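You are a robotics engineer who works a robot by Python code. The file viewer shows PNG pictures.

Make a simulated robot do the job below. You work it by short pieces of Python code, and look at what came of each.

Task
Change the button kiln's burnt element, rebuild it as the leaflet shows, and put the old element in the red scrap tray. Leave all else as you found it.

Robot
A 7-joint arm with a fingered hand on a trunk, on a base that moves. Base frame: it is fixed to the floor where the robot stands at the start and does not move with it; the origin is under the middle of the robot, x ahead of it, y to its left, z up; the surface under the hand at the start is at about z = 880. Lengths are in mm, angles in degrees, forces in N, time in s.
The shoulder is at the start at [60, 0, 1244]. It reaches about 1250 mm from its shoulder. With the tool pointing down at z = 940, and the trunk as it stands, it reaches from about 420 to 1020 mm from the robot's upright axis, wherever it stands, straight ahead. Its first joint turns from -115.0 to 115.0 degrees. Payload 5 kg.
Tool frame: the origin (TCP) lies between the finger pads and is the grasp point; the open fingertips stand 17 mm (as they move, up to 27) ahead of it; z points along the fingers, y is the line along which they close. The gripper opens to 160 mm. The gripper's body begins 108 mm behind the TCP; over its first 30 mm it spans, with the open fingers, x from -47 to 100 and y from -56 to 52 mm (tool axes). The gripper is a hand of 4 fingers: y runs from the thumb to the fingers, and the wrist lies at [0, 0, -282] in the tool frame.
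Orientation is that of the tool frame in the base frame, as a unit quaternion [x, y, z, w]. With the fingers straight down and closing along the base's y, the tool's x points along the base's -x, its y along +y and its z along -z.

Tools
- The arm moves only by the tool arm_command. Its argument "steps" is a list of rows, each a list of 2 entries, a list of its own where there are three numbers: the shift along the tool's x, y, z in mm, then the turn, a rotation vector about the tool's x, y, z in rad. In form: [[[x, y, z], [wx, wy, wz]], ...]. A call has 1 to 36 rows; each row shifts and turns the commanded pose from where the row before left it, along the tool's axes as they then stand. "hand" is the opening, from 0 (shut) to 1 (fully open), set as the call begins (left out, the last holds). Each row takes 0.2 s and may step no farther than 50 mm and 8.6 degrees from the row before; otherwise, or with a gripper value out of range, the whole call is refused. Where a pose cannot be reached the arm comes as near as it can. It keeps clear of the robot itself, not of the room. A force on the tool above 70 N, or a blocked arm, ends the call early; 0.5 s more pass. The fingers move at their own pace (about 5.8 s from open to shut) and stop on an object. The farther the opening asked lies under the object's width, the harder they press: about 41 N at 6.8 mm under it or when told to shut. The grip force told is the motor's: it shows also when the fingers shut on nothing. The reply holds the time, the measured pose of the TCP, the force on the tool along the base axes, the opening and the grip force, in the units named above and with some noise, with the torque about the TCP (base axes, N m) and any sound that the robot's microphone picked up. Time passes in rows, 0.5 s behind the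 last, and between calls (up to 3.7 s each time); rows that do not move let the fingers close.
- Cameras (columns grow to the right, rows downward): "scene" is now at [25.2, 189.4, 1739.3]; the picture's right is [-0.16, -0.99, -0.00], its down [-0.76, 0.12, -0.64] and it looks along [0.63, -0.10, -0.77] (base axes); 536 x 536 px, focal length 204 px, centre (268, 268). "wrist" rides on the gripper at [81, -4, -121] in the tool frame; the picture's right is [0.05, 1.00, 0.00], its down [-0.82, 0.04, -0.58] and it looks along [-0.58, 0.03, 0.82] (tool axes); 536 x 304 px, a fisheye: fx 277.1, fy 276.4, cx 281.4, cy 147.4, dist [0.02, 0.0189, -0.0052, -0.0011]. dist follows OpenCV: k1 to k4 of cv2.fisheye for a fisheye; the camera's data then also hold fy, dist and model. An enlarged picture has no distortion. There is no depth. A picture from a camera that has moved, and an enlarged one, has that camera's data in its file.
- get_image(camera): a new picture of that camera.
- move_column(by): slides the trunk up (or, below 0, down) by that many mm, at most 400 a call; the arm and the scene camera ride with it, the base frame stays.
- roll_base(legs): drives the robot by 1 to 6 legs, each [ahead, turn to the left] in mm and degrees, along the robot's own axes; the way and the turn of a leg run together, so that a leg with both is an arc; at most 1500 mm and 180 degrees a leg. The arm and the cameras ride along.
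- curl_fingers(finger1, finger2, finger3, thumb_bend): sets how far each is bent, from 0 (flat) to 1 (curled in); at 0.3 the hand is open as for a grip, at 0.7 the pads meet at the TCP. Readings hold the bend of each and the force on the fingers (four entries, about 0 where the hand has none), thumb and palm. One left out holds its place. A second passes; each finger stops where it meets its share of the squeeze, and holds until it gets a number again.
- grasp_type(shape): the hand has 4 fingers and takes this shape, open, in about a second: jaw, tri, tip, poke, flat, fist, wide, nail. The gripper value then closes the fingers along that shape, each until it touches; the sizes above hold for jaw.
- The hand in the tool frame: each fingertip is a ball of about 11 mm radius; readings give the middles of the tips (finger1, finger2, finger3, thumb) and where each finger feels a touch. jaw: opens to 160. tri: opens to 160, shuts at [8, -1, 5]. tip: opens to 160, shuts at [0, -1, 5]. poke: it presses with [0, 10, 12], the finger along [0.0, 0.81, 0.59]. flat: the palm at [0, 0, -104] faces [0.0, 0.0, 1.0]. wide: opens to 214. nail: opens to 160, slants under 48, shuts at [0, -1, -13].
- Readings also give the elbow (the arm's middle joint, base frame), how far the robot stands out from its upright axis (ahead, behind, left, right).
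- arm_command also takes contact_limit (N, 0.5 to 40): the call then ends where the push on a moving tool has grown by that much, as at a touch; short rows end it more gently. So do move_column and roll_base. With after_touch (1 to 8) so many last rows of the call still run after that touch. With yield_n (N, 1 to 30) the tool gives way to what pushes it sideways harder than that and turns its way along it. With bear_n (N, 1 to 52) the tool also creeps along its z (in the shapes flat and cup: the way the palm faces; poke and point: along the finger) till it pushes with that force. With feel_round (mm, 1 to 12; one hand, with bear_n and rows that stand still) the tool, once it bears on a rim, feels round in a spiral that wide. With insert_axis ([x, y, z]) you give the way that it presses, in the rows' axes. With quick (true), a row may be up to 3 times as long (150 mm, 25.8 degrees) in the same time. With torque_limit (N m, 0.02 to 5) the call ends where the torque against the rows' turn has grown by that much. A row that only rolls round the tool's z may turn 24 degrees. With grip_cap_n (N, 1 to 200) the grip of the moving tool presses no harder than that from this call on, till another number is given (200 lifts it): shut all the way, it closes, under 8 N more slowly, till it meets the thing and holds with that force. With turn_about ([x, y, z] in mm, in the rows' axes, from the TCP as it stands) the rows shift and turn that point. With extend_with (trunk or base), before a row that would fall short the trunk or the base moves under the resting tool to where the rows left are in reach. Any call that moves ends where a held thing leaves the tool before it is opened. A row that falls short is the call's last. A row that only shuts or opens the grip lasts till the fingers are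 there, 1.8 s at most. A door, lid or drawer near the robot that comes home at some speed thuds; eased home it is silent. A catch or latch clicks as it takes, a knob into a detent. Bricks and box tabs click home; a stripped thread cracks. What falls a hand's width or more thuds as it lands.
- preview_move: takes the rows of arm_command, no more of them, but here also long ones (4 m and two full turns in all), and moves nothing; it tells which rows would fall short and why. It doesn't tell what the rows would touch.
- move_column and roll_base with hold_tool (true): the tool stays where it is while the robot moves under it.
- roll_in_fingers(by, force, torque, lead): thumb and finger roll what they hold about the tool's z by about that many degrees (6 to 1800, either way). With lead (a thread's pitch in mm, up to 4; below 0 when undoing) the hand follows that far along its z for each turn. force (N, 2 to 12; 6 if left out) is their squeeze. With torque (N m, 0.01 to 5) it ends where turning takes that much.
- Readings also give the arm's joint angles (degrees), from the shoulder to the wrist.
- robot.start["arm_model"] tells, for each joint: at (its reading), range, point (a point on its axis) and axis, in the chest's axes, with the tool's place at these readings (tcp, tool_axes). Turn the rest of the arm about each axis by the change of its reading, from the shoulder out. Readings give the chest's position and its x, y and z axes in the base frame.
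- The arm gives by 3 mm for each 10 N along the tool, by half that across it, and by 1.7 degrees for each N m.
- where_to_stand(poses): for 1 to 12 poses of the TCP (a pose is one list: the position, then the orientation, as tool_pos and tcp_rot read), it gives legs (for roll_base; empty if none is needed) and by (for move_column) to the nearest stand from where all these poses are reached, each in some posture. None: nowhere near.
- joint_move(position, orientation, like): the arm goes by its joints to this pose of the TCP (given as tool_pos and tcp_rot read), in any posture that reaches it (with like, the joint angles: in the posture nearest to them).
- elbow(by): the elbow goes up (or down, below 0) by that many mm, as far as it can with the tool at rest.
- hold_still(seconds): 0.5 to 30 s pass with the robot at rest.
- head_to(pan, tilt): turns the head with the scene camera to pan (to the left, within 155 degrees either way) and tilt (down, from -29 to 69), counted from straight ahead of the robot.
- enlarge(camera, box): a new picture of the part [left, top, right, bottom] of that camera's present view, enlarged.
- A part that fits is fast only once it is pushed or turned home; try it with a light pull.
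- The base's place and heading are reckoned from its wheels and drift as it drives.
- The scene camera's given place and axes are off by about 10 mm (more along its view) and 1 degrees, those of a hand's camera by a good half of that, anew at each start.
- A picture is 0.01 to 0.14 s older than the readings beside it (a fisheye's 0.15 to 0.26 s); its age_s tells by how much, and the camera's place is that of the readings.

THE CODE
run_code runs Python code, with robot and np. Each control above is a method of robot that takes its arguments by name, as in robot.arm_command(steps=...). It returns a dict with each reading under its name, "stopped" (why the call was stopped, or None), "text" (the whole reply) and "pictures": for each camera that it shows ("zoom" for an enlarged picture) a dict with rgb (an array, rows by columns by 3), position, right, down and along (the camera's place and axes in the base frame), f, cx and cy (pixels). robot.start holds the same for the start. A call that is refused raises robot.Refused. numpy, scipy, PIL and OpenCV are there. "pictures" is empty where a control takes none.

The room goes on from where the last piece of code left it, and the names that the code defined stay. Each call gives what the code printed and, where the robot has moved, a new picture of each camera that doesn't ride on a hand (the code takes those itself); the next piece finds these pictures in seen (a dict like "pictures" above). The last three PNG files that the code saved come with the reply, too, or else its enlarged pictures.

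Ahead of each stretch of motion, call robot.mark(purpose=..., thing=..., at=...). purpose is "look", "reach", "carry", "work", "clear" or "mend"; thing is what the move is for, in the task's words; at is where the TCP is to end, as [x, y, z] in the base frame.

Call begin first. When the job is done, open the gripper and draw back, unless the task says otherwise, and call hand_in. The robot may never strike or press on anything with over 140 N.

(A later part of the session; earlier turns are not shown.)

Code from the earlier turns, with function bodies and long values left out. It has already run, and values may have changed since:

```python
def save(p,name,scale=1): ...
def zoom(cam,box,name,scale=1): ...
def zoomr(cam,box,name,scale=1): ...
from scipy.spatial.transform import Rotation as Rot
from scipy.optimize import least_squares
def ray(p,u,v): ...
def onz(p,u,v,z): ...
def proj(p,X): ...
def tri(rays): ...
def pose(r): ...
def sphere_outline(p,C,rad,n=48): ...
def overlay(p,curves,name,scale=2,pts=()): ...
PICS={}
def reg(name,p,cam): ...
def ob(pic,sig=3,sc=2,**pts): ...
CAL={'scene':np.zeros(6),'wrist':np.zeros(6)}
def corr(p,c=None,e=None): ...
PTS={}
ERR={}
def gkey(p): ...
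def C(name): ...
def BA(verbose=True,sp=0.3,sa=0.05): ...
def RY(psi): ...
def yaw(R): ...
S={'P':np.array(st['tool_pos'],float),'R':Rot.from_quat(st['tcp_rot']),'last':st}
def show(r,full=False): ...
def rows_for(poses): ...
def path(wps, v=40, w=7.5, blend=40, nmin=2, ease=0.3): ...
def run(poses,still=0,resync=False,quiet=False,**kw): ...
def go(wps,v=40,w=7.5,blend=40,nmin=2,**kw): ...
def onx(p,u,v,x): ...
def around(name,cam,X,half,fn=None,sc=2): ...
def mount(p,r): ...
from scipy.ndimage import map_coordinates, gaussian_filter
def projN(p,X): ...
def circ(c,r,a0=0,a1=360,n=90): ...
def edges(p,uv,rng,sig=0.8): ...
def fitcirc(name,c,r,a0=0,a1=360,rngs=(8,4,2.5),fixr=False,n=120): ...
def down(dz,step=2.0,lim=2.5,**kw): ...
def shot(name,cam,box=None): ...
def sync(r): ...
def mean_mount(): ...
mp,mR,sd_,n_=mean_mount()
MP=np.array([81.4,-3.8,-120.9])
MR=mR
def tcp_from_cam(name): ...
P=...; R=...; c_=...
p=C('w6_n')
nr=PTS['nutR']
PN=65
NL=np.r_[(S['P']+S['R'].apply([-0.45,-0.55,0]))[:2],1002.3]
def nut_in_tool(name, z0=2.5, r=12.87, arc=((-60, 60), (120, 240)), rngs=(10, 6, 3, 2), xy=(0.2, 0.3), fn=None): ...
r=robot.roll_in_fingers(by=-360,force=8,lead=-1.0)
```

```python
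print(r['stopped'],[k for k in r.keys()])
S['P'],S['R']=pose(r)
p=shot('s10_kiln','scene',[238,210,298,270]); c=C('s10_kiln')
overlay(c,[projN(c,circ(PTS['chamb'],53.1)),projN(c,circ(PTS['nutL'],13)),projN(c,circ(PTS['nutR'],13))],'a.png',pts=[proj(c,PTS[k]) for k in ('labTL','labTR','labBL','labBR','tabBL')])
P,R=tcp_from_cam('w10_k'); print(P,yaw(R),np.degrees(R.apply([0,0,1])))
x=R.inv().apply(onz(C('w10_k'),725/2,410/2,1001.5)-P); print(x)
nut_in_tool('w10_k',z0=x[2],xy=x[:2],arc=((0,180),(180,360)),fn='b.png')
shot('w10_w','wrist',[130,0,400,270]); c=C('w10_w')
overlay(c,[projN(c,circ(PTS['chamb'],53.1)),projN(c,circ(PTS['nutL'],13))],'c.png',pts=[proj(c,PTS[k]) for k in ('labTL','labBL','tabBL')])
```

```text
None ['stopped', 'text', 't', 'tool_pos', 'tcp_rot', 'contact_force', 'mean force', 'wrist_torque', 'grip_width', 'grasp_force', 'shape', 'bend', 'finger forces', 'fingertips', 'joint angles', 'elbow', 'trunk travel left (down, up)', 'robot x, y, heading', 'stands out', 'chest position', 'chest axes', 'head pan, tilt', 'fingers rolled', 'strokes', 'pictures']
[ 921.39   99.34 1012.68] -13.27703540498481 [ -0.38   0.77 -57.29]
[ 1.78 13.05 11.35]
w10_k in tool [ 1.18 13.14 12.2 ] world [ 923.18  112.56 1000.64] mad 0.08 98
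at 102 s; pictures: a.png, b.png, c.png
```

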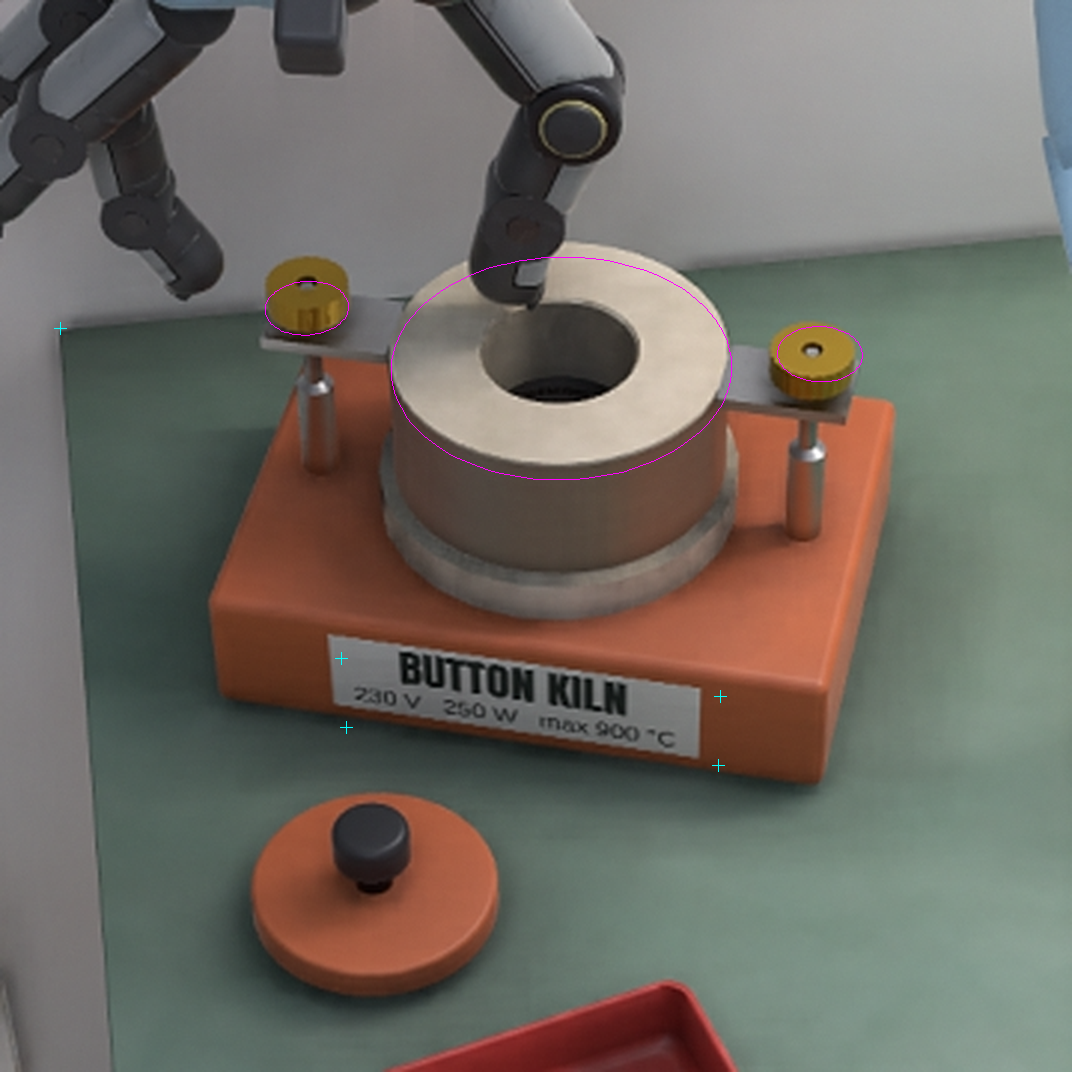

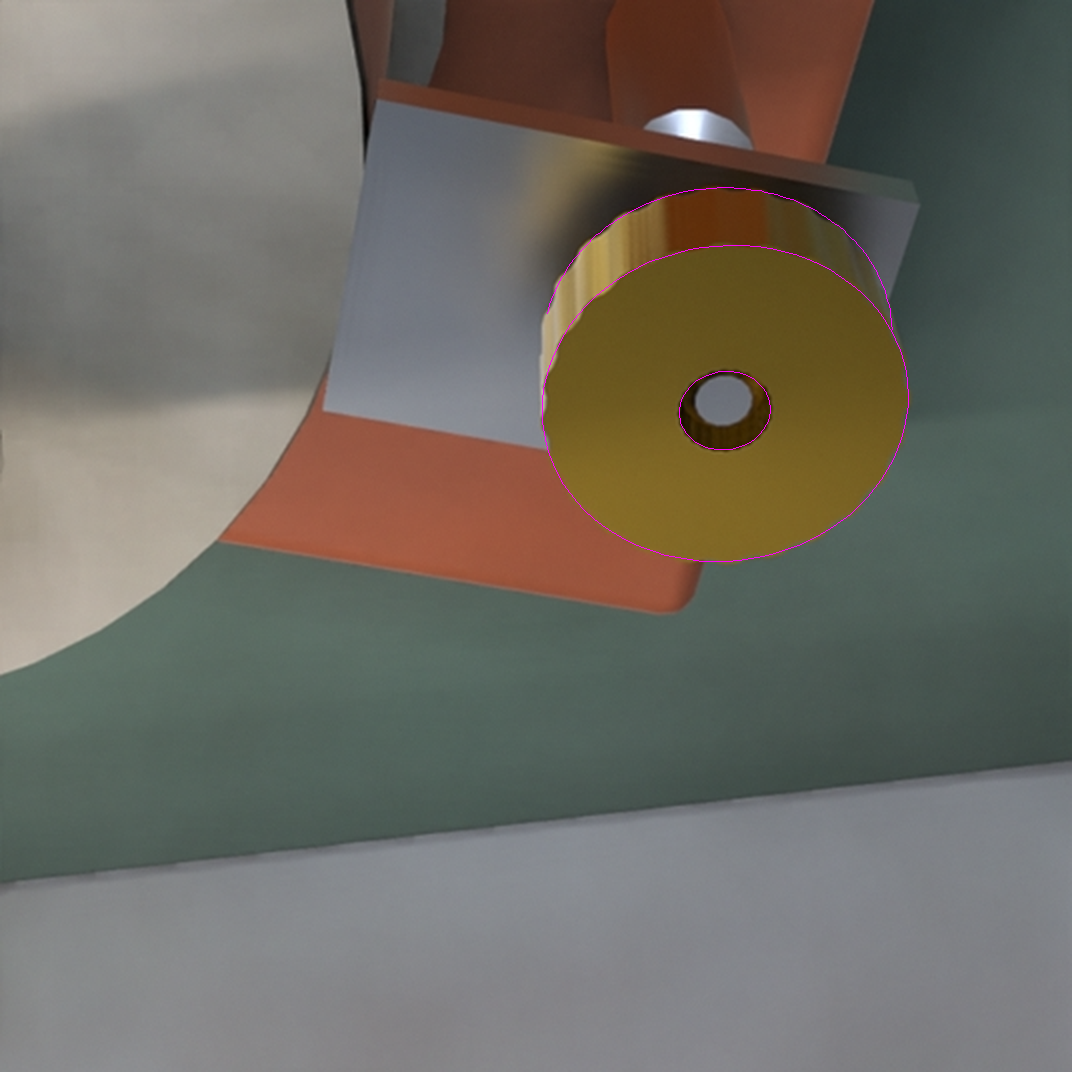

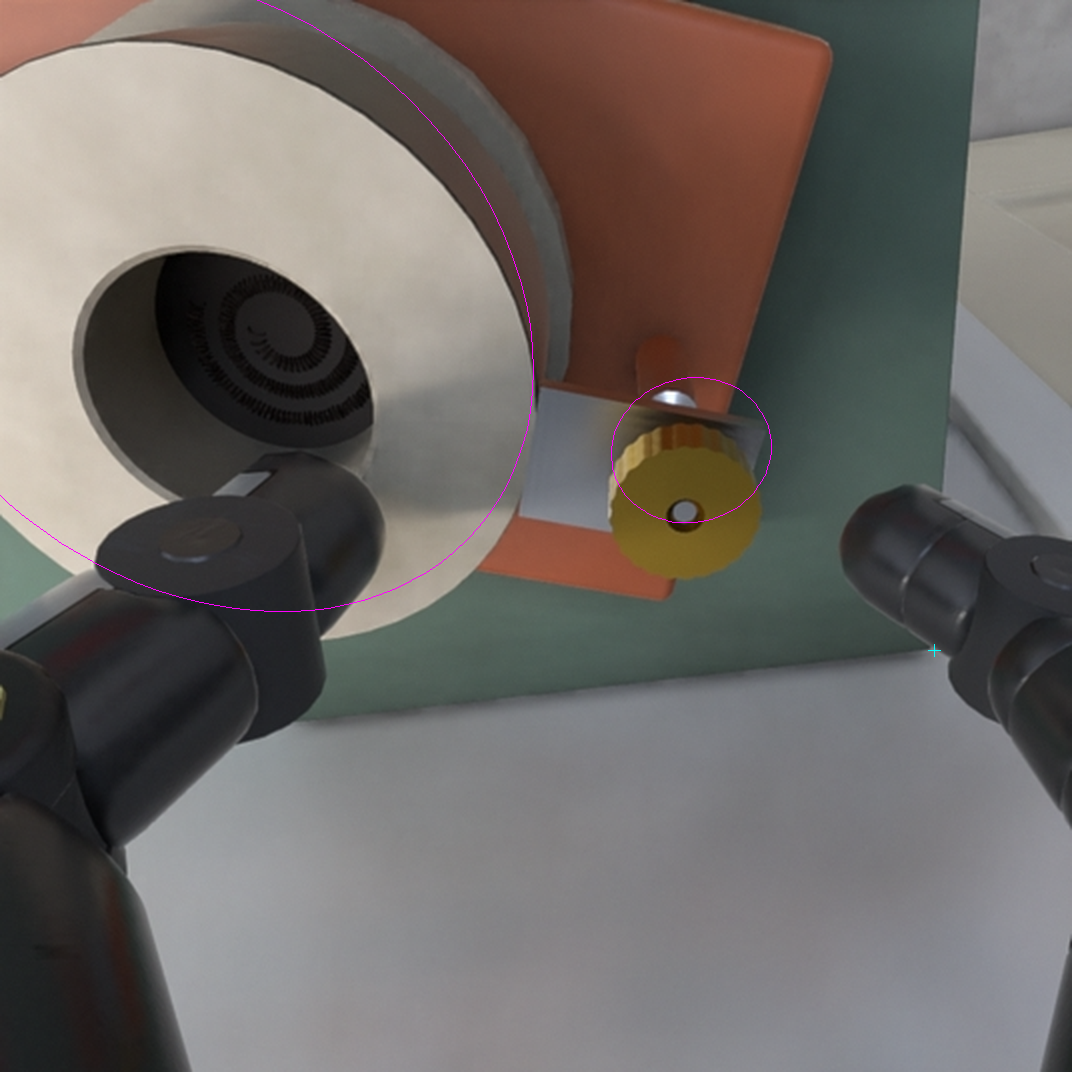

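```python
Pc,Rc=tcp_from_cam('w10_k'); S['P']=(Pc+pose(S['last'])[0])/2; S['R']=Rc
nutw=S['P']+S['R'].apply([1.18,13.14,12.2]); print(nutw)
PIN=np.array([0.2,0.3,0])   # pinch centre as the camera sees it
tgt=nutw-RY(-42).apply(PIN+[0,0,7.2])
robot.mark(purpose='mend',thing="left thumb nut",at=[float(x) for x in tgt])
r=go([(tgt+[0,0,4],-36),(tgt,-42)],hand=0.24,v=6,w=6,blend=3,still=2,contact_limit=3)
shot('w11_k','wrist',[215,75,345,205]); x,_=nut_in_tool('w11_k',z0=7.2,fn='a.png')
around('s11','scene',[915,100,990],16,'b.png')
```

```text
[ 924.18  112.99 1001.05]
t=104.4 stop=None pos=[ 923.2  112.4 1008.5] yaw=-42.09 tilt=[-0.15 -0.07] cmd=[ 924.13  112.63 1008.25] F=[0.5, -0.4, 0.1] T=[0.0, -0.04, -0.01] w=38.5 g=0.0 ff=[0.0, 0.1, 0.0, 0.0, 0.1, 0.0]
    {'mean force': [-0.29, 0.11, 0.05], 'fingertips': [[29.8, 125.2, -15.0], [-0.7, 29.4, 6.3], [-29.9, 123.3, -14.4], [0.0, -32.4, 4.1]], "joints allow a turn about the tool's z of": [230.0, -150.0]}
w11_k in tool [-1.56  0.01  7.42] world [ 923.08  111.75 1000.38] mad 0.12 117
at 104 s; pictures: scene, a.png, b.png
```

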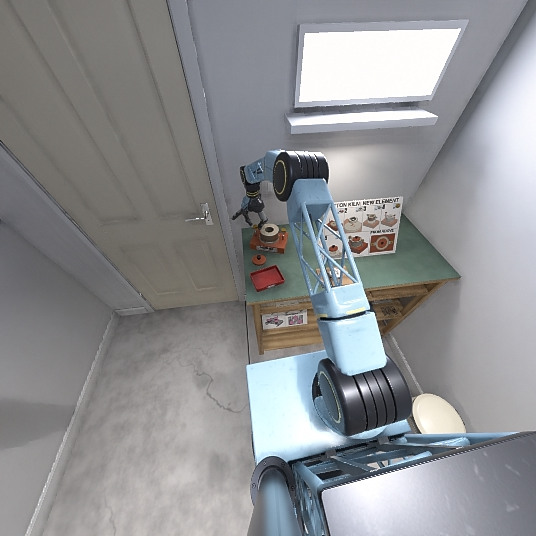

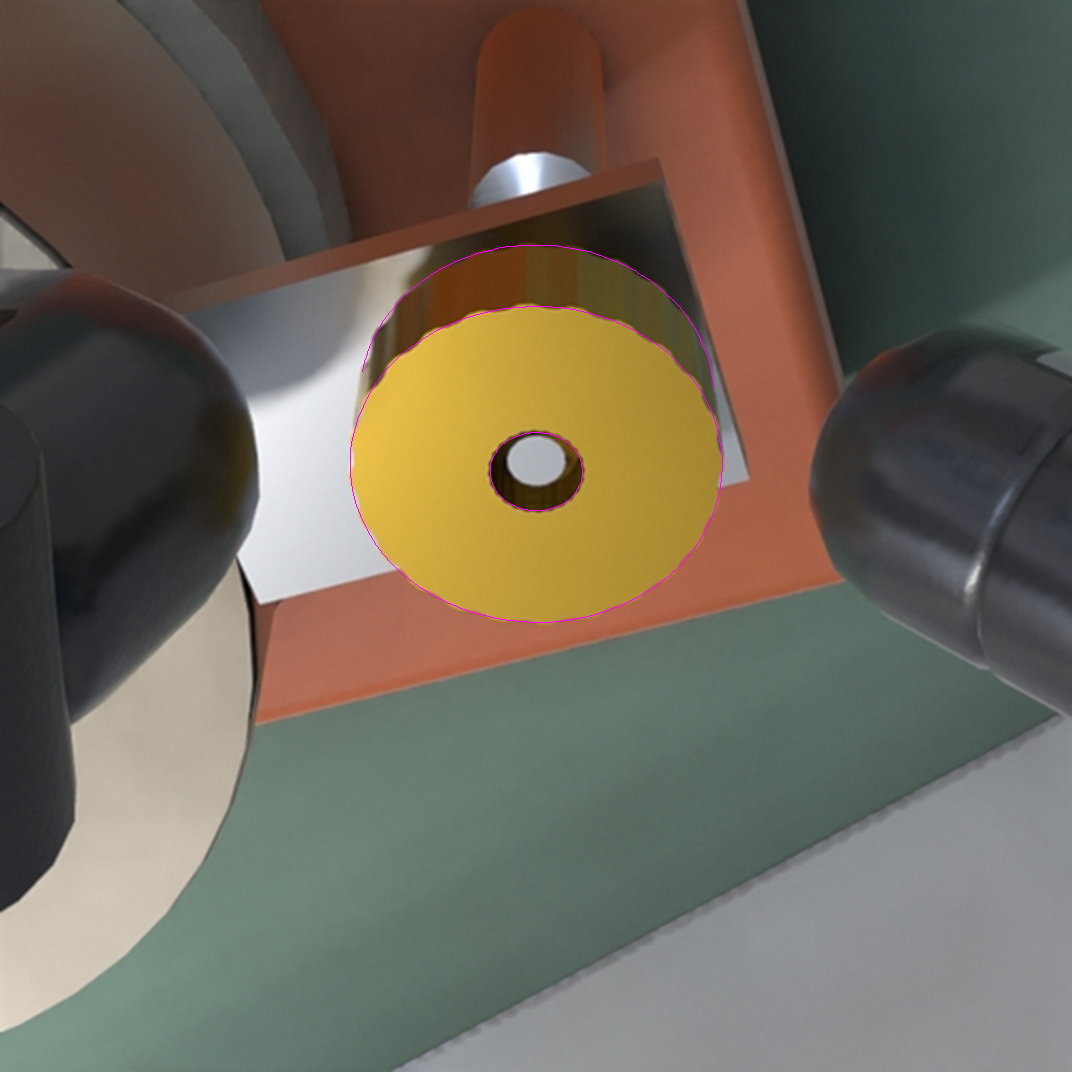

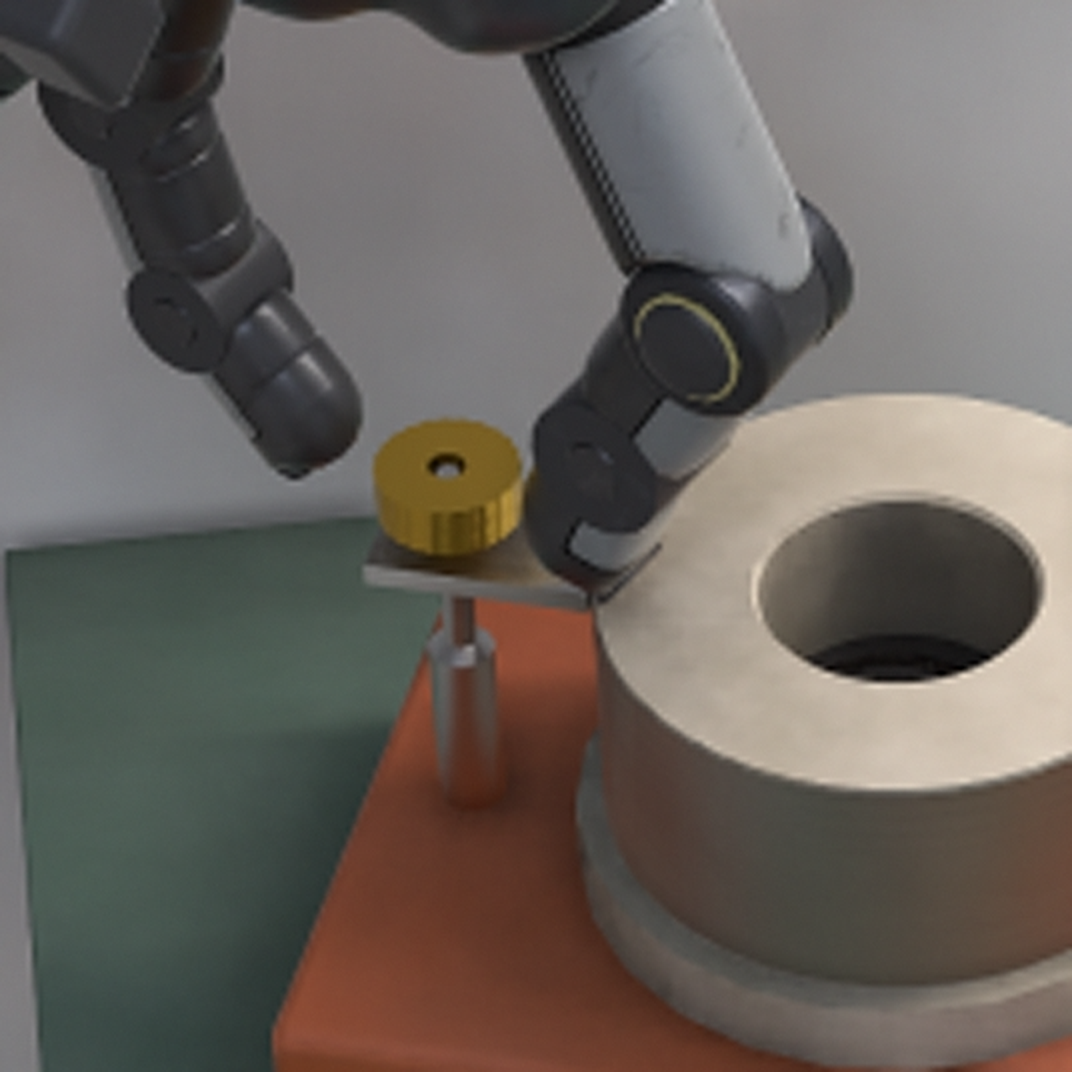

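```python
AX=np.array([0,-1.0,0])
def brief(r,tag=''):
    P,R=pose(r)
    print(f"{tag} t={r['t']} stop={r['stopped']} pos={P} yaw={yaw(R):.1f} F={r.get('mean force',r['contact_force'])} T={r['wrist_torque']} w={r['grip_width']} g={r['grasp_force']} tips={r['fingertips'][1]},{r['fingertips'][3]} touch={r.get('touch')}",{k:v for k,v in r.items() if 'sound' in k or 'heard' in k})
def twist(deg,dz=0,vmax=23.5,still=0,tag='twist',**kw):
    # deg>0: anticlockwise seen from above; dz>0: up
    n=max(2,int(np.ceil(abs(deg)/vmax+1.0)))
    w=np.ones(n); w[0]=w[-1]=0.5; w=w/w.sum()
    rows=[[[0,0,float(-dz*k)],[0,0,float(-np.radians(deg*k))]] for k in w]+[[[0,0,0],[0,0,0]]]*still
    y0=yaw(S['R']); piv=S['P']+S['R'].apply(AX); j0=S['last']['joint angles'][6]
    r=robot.arm_command(steps=rows,turn_about=[float(a) for a in AX],**kw); S['last']=r
    d=deg
    if r['stopped']:
        dj=j0-r['joint angles'][6]; d=dj+(yaw(pose(r)[1])-y0-dj+180)%360-180
    S['R']=RY(y0+d); S['P']=piv-S['R'].apply(AX)+[0,0,dz*d/deg]; S['turned']=d
    brief(r,tag); return r
def shift(v,n=1,still=0,tag='shift',**kw):
    r=run([(S['P']+S['R'].apply(np.array(v,float))*(i+1)/n,S['R']) for i in range(n)],still=still,quiet=True,**kw); brief(r,tag); return r
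NS=[0]
def looknut(z0,fn=None,xy=(0.2,0.3),arc=((-50,50),(125,235))):
    NS[0]+=1; n='n%d'%NS[0]; shot(n,'wrist',[215,75,345,205]); return nut_in_tool(n,z0=z0,xy=xy,fn=fn,arc=arc,rngs=(14,8,4,2))[0]
robot.mark(purpose='work',thing="left thumb nut",at=[924,112,1008])
r=shift([-1.5,-0.2,0.5],still=4,hand=0,grip_cap_n=8,tag='close')
x=looknut(7,'a.png')
r=twist(145,still=2,contact_limit=6)
x=looknut(6.5,'b.png')
```

```text
close t=105.9 stop=None pos=[ 924.2  112.5 1007.1] yaw=-42.1 F=[0.47, 0.44, 0.27] T=[0.03, 0.0, 0.01] w=20.1 g=7.9 tips=[-0.9, 20.9, 5.6],[0.5, -22.9, 3.4] touch=[None, [0.6, 13.2, 7.2], None, [-1.5, -12.8, 6.7]] {}
n1 in tool [1.07 1.24 6.96] world [ 923.49  113.66 1000.48] mad 0.13 117
twist t=108.2 stop=None pos=[ 923.7  111.9 1008.5] yaw=103.4 F=[0.27, 4.03, 1.74] T=[0.06, -0.04, -0.04] w=19.2 g=8.5 tips=[-0.2, 19.5, 7.5],[0.5, -22.9, 3.4] touch=[None, [0.0, 11.5, 7.9], None, [-0.9, -12.7, 8.3]] {}
n2 in tool [ 0.04 -0.26  7.1 ] world [ 922.45  113.31 1001.79] mad 0.13 115
at 108 s; pictures: scene, a.png, b.png
```

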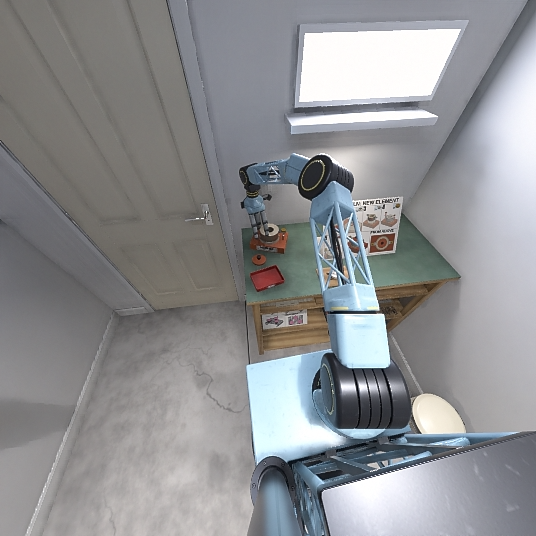

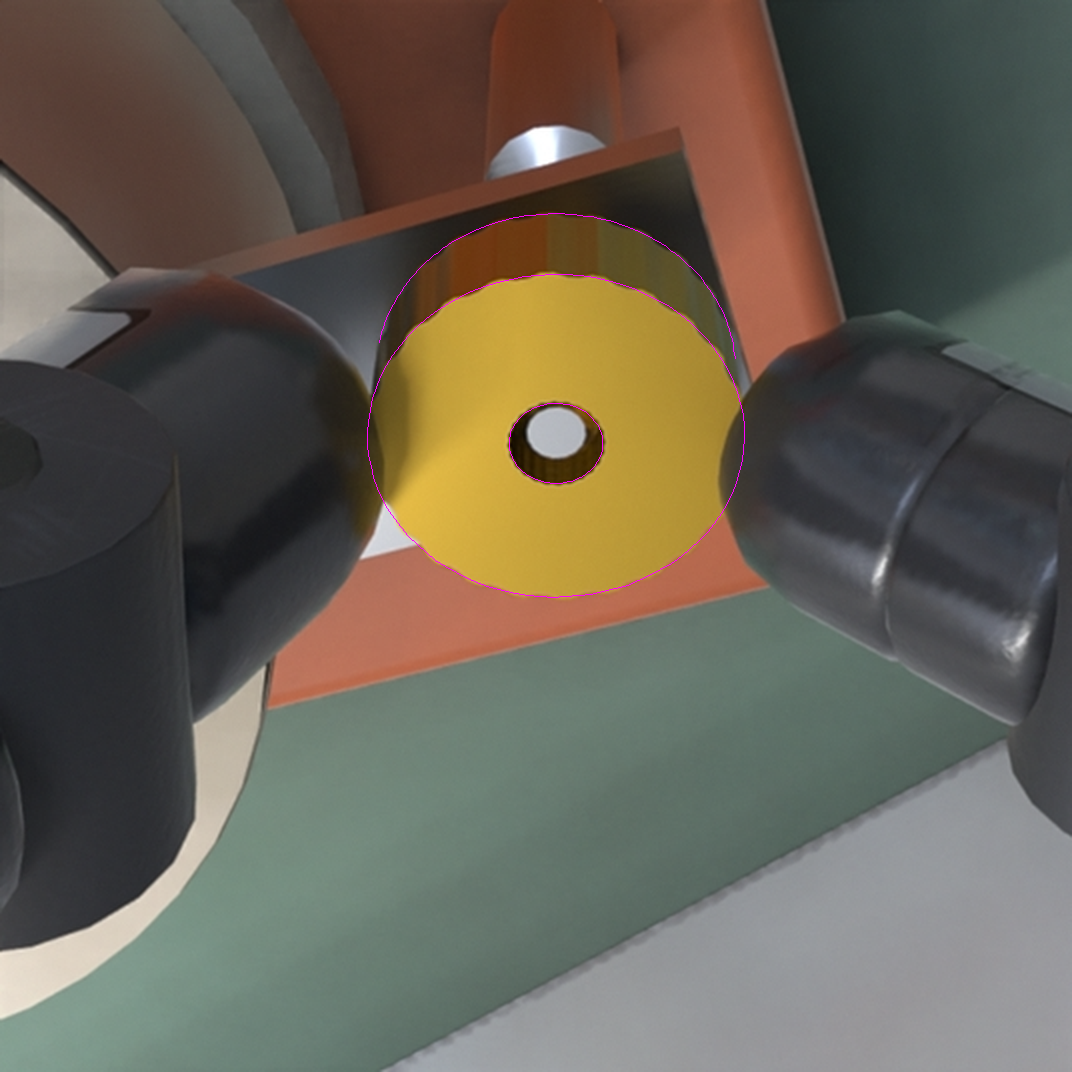

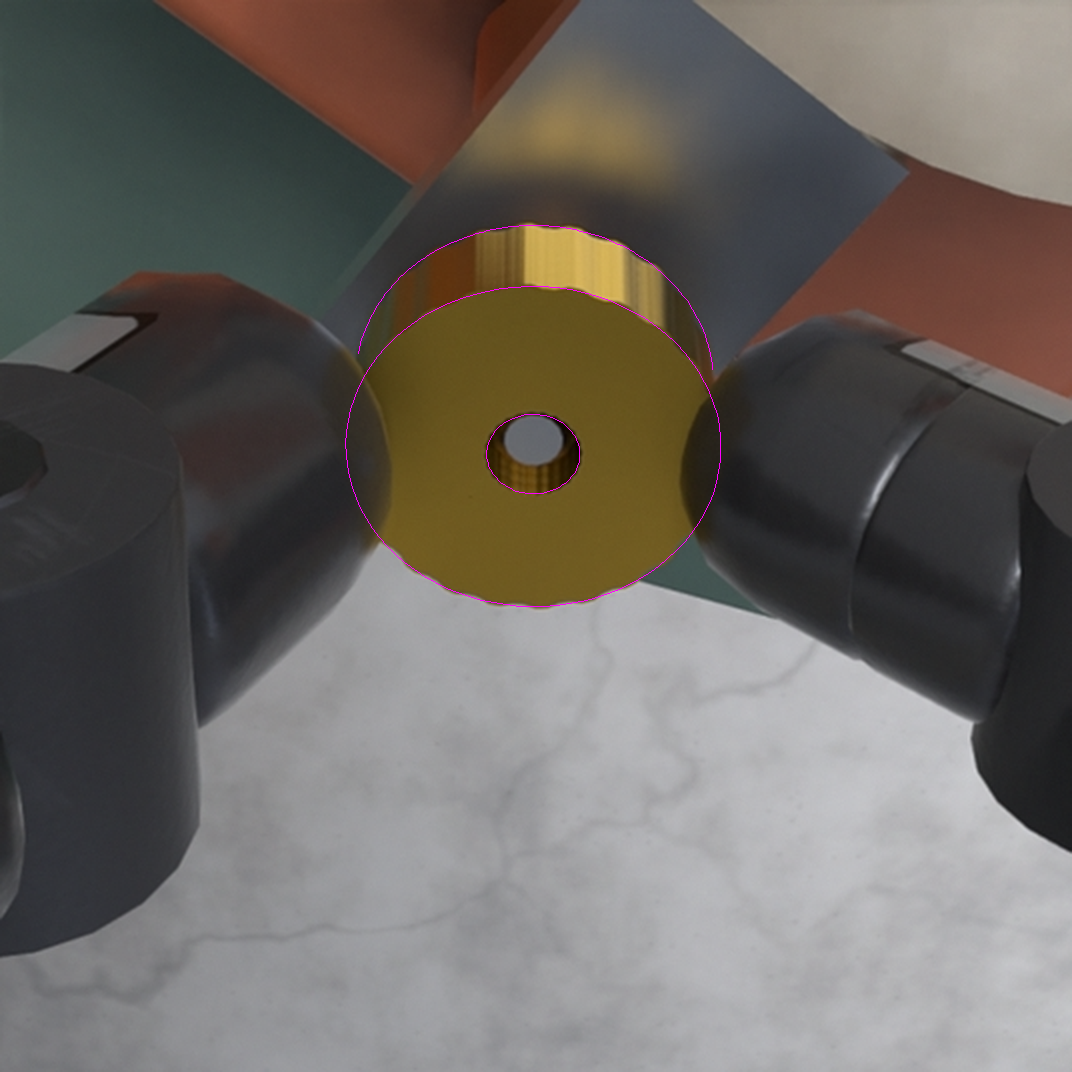

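```python
print(S['last']['bend'],S['last']['fingertips'],S['last']['joint angles'])
r=robot.curl_fingers(finger2=0.61,thumb_bend=0.61); S['last']=r; print(r['text'])
x=looknut(7,'a.png')
```

```text
[0.26, 0.65, 0.27, 0.65] [[29.4, 96.4, 4.2], [-0.2, 19.5, 7.5], [-30.7, 93.5, 5.1], [0.5, -22.9, 3.4]] [10.2, 63.1, 38.2, 61.2, -37.1, 66.6, -167.3]
t: 109.4
tool_pos: [923.6, 111.1, 1007.1]
tcp_rot: [0.783, -0.623, 0.001, 0.001]
contact_force: [-0.1, 0.6, 0.5]
mean force: [-0.26, 1.11, 0.33]
wrist_torque: [0.03, 0.01, -0.03]
grip_width: 113.5
grasp_force: 0.0
shape: fingers
bend: [0.27, 0.62, 0.27, 0.61]
finger forces: [0.0, 0.0, 0.0, 0.1, 0.1, 0.0]
fingertips: [[30.3, 95.4, 5.3], [0.6, 27.0, 5.8], [-30.7, 93.5, 5.1], [-0.4, -31.1, 4.2]]
joint angles: [10.2, 63.1, 38.1, 61.2, -37.1, 66.6, -167.0]
elbow: [517.5, -54.9, 1440.5]
trunk travel left (down, up): [-600.0, 390.0]
robot x, y, heading: [-0.9, 0.2, -0.0]
stands out: [1007.0, 310.0, 350.0, 350.0]
chest position: [0.1, -0.2, 1245.2]
chest axes: [[1.0, 0.0, -0.0001], [0.0, 1.0, -0.0001], [0.0001, 0.0001, 1.0]]
head pan, tilt: [-9.2, 50.4]
n3 in tool [1.29 1.1  3.09] world [ 921.39  110.57 1004.11] mad 0.05 19
at 109 s; pictures: scene, a.png
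```

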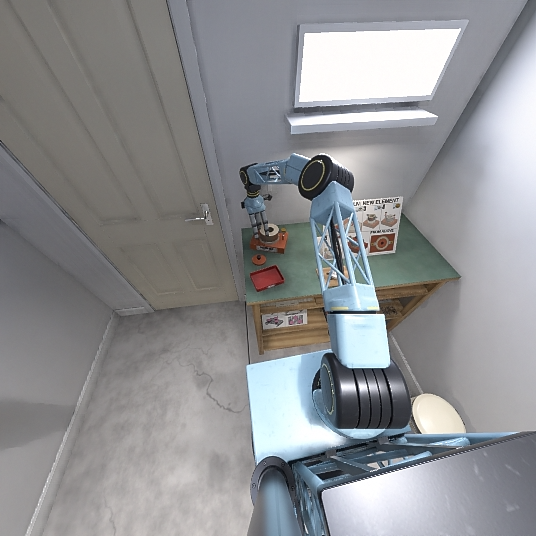

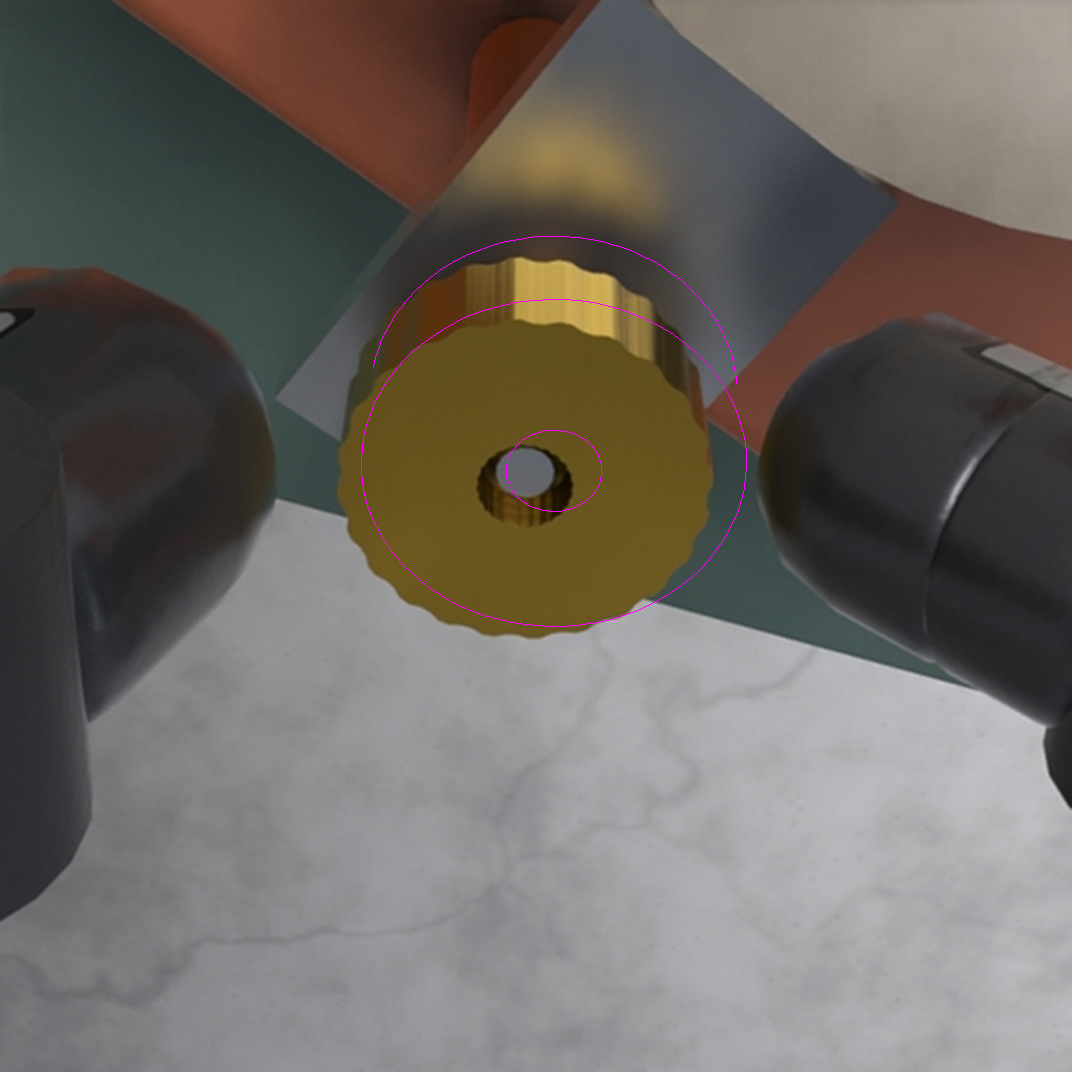

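```python
def coarse(name,z0,r,xy=(0,0),span=5,arc=((-50,50),(125,235))):
    P,R=tcp_from_cam(name); p=C(name)
    img=gaussian_filter(p['rgb'].astype(float),(1.2,1.2,0)); G=np.sqrt((np.gradient(img,axis=0)**2+np.gradient(img,axis=1)**2).sum(2)); G=np.minimum(G,6)
    base=np.vstack([circ([0,0,z0],r,a,b,30) for a,b in arc]+([circ([0,0,z0],3.2,0,360,24)] if r<14 else [])); best=None
    for dx in np.arange(-span,span+.01,.25):
        for dy in np.arange(-span,span+.01,.25):
            uv=projN(p,P+R.apply(base+[xy[0]+dx,xy[1]+dy,0])); s=map_coordinates(G,[uv[:,1]-.5,uv[:,0]-.5],order=1).mean()
            if best is None or s>best[0]: best=(s,xy[0]+dx,xy[1]+dy)
    return best[1:]
def looknut(z0,fn=None,xy=(0.2,0.3),arc=((-50,50),(125,235)),box=[215,75,345,205],span=5):
    NS[0]+=1; n='n%d'%NS[0]; shot(n,'wrist',box)
    return nut_in_tool(n,z0=z0,xy=coarse(n,z0,12.87,xy,span),fn=fn,arc=arc,rngs=(8,4,2))[0]
FULL=((-90,90),(90,270))
x=looknut(7,None,arc=FULL)
def twist(deg,dz=0,vmax=23.5,still=0,tag='twist',move=None,**kw):
    # deg>0: anticlockwise seen from above; dz>0: up; move: a small shift (tool axes) in the first row
    first=np.sign(deg)*min(8,abs(deg)/3); rest=deg-first
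    n=max(2,int(np.ceil(abs(rest)/vmax+0.8)))
    w=np.ones(n); w[0]=0.8; w[-1]=0.4; w=np.r_[first/deg,w/w.sum()*rest/deg]
    mv=np.zeros(3) if move is None else np.array(move,float)
    rows=[[[0,0,float(-dz*k)],[0,0,float(-np.radians(deg*k))]] for k in w]+[[[0,0,0],[0,0,0]]]*still
    rows[0][0]=[float(a) for a in np.array(rows[0][0])+mv]
    y0=yaw(S['R']); piv=S['P']+S['R'].apply(AX+mv); j0=S['last']['joint angles'][6]
    r=robot.arm_command(steps=rows,turn_about=[float(a) for a in AX],**kw); S['last']=r
    d=deg
    if r['stopped']:
        dj=j0-r['joint angles'][6]; d=dj+(yaw(pose(r)[1])-y0-dj+180)%360-180
    S['R']=RY(y0+d); S['P']=piv-S['R'].apply(AX)+[0,0,dz*d/deg]; S['turned']=d
    brief(r,tag); return r
print(robot.preview_move(steps=[[[0,0,0],[0,0,np.radians(22)]]]*15)['text'])
r=twist(-330,move=[0.75*(x[0]-0.0),0.75*(x[1]-0.0),0],still=1,contact_limit=5,tag='back')
print(r['joint angles'],r['shape'],r['bend'])
x=looknut(7,'a.png',arc=FULL)
```

```text
n4 in tool [-2.18 -0.77  6.41] world [ 922.44  114.35 1000.77] mad 0.13 109
every row is in reach
fingertips at the last pose, as now bent (base frame): [[874.0, 24.0, 1003.0], [903.0, 93.0, 1002.0], [834.0, 69.0, 1003.0], [945.0, 132.0, 1004.0]]
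back t=113.6 stop=None pos=[ 923.1  113.1 1008.5] yaw=133.0 F=[-0.2, 0.1, -1.1] T=[0.02, 0.0, 0.0] w=113.6 g=0.1 tips=[0.9, 29.0, 6.7],[-0.4, -31.1, 4.2] touch=None {}
[-20.3, 60.5, -27.3, 61.1, 26.5, 63.9, 130.7] fingers [0.27, 0.61, 0.27, 0.61]
n5 in tool [ 0.25 -0.47  7.23] world [ 923.16  113.06 1000.45] mad 0.12 112
at 114 s; pictures: scene, a.png
```

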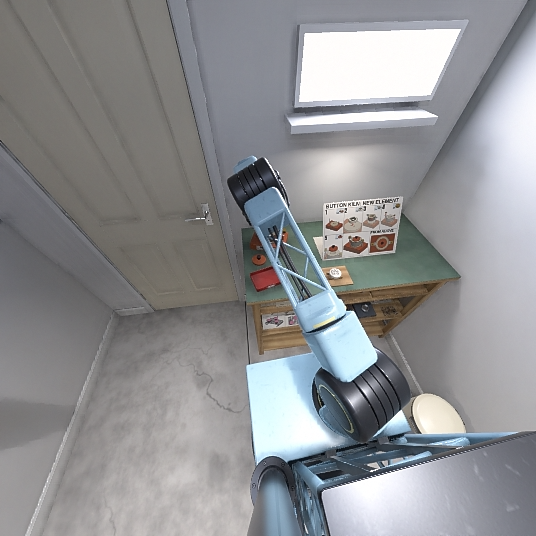

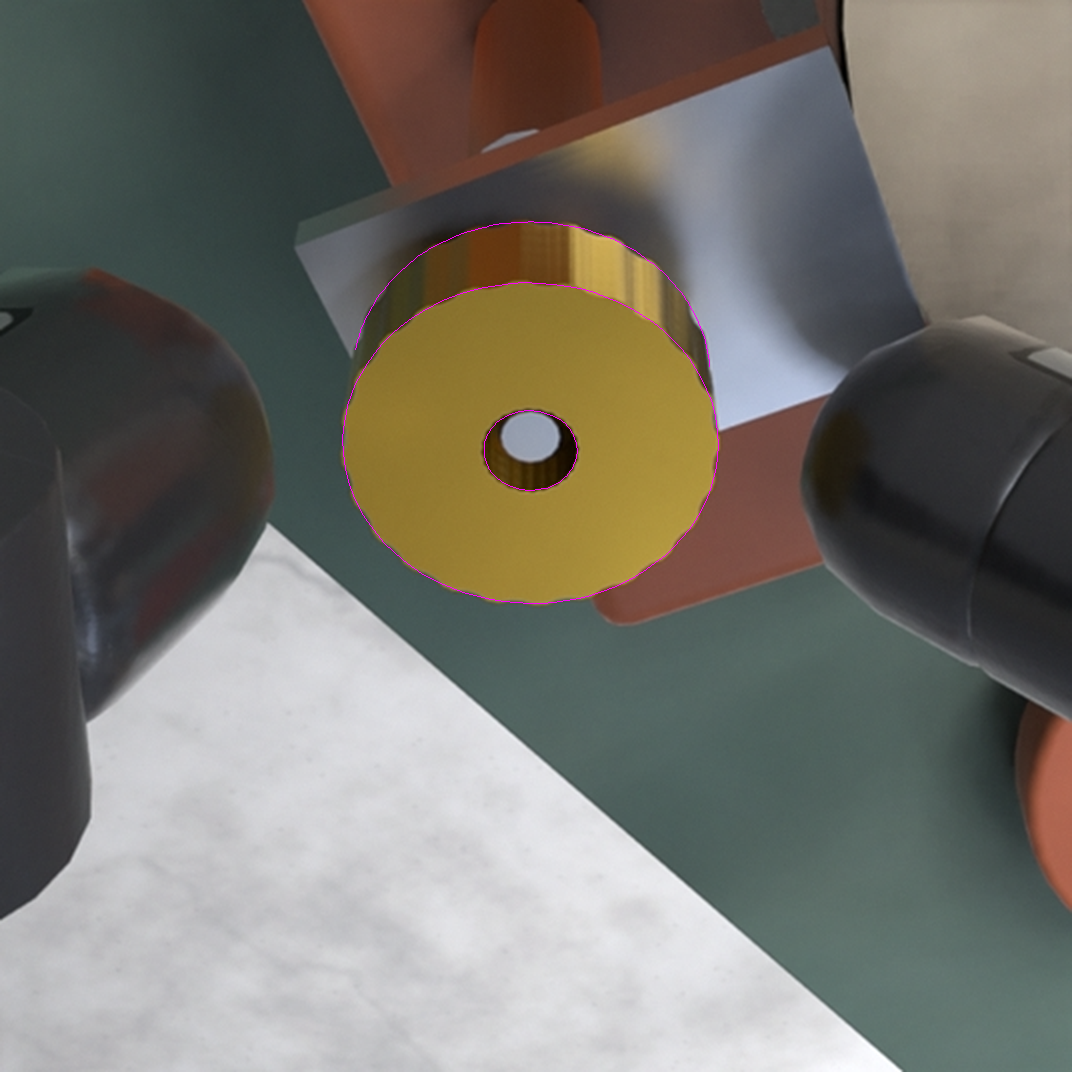

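```python
save(shot('s_leaf2','scene',[358,192,408,242]),'c.png',2)
r=robot.curl_fingers(finger2=0.67,thumb_bend=0.67); S['last']=r; brief(r,'pinch'); print(r['finger forces'],r['bend'])
x=looknut(7,'a.png')
```

```text
pinch t=114.9 stop=None pos=[ 923.7  114.1 1008.7] yaw=133.2 F=[0.74, 0.54, 0.08] T=[0.0, -0.04, 0.01] w=105.6 g=3.8 tips=[0.3, 21.6, 7.3],[-0.4, -21.6, 4.9] touch=[None, [0.7, 13.7, 7.0], None, [-0.9, -12.8, 7.3]] {}
[0.0, 2.5, 0.1, 0.0, 6.2, 0.1] [0.27, 0.64, 0.27, 0.66]
n6 in tool [0.33 0.45 6.72] world [ 923.01  114.25 1001.94] mad 0.12 115
at 115 s; pictures: scene, c.png, a.png
```

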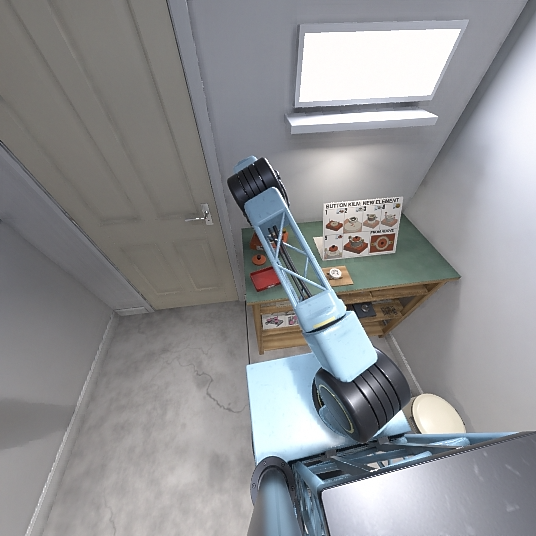

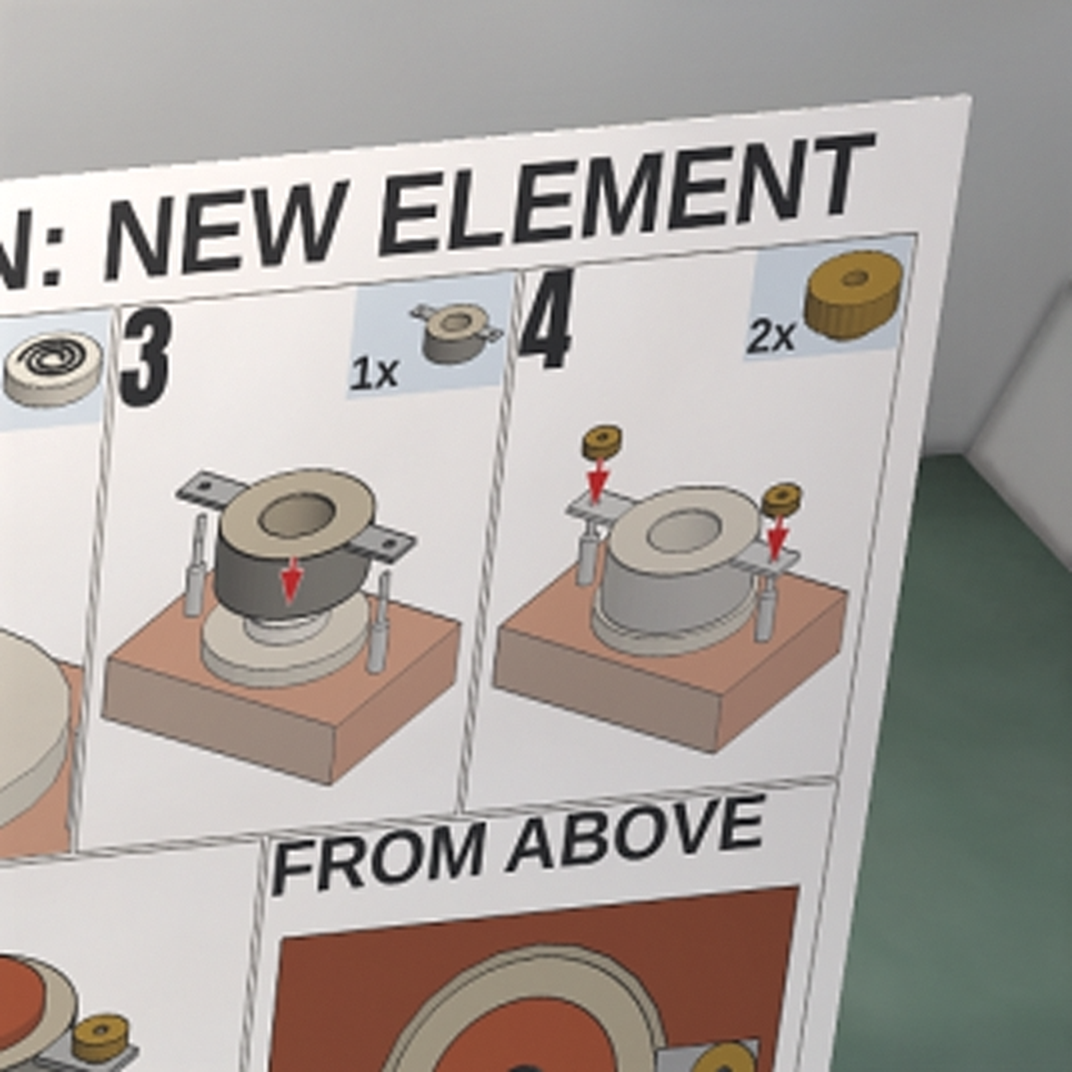

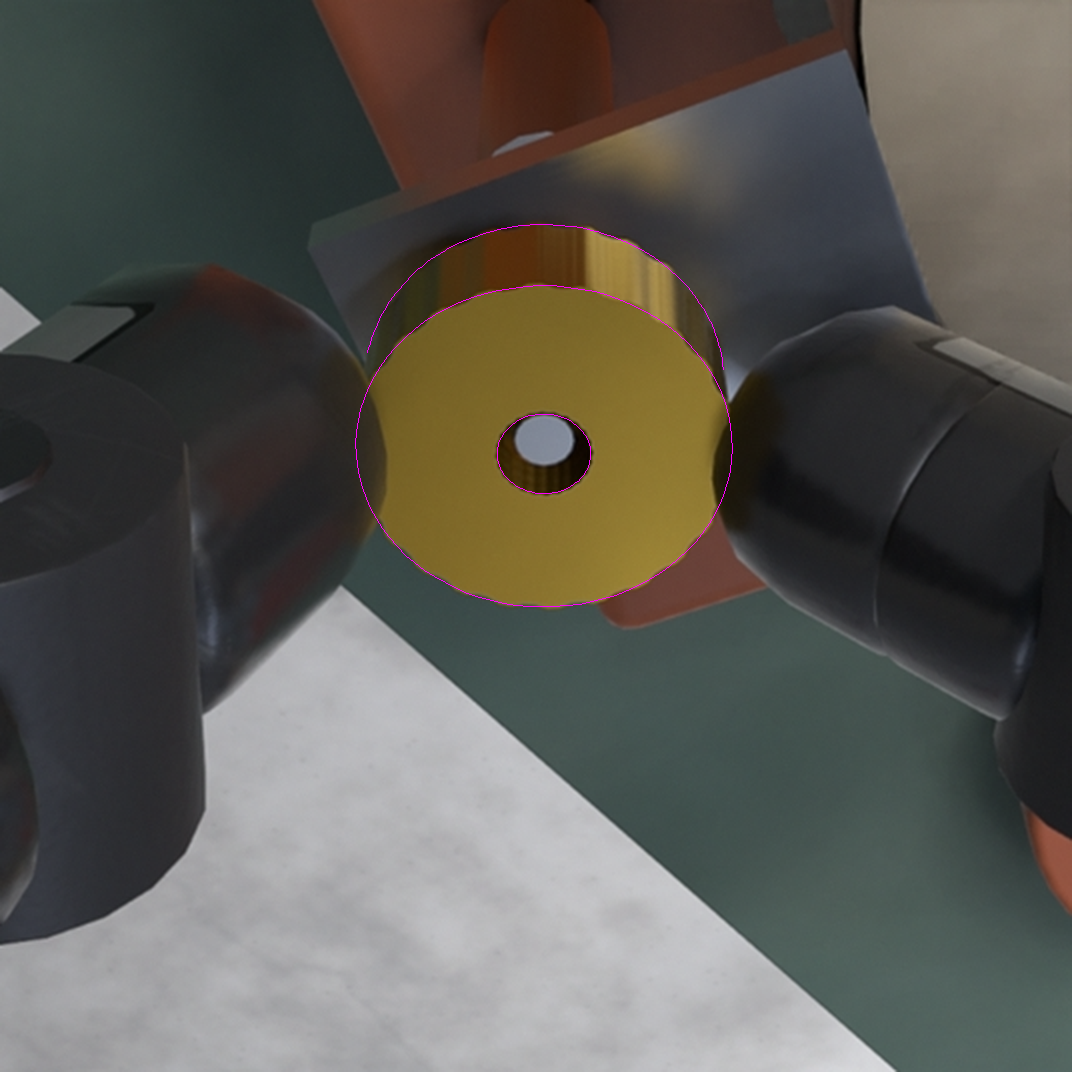

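```python
r=twist(320,dz=0.9,still=2,contact_limit=6); print(r['joint angles'],r['finger forces'])
x=looknut(7,'a.png')
around('s12','scene',[915,100,990],16,'b.png')
```

```text
twist t=116.4 stop=stopped in row 5: the force on the tool changed by as much as was asked; the commanded pose now lies on the row's line, as far along as the tool got pos=[ 923.9  115.4 1008.2] yaw=-176.0 F=[-2.4, 5.7, 0.3] T=[0.07, 0.01, 0.03] w=104.3 g=6.6 tips=[0.3, 22.4, 7.6],[0.4, -20.9, 4.7] touch=[None, [-0.2, 14.0, 7.0], None, [0.2, -11.3, 7.2]] {}
[-15.7, 59.1, -17.0, 60.7, 16.5, 62.4, 85.0] [0.0, 3.7, 0.0, 0.0, 9.1, 0.0]
n7 in tool [0.2  2.01 6.18] world [ 921.83  113.89 1002.03] mad 0.13 115
at 116 s; pictures: scene, a.png, b.png
```

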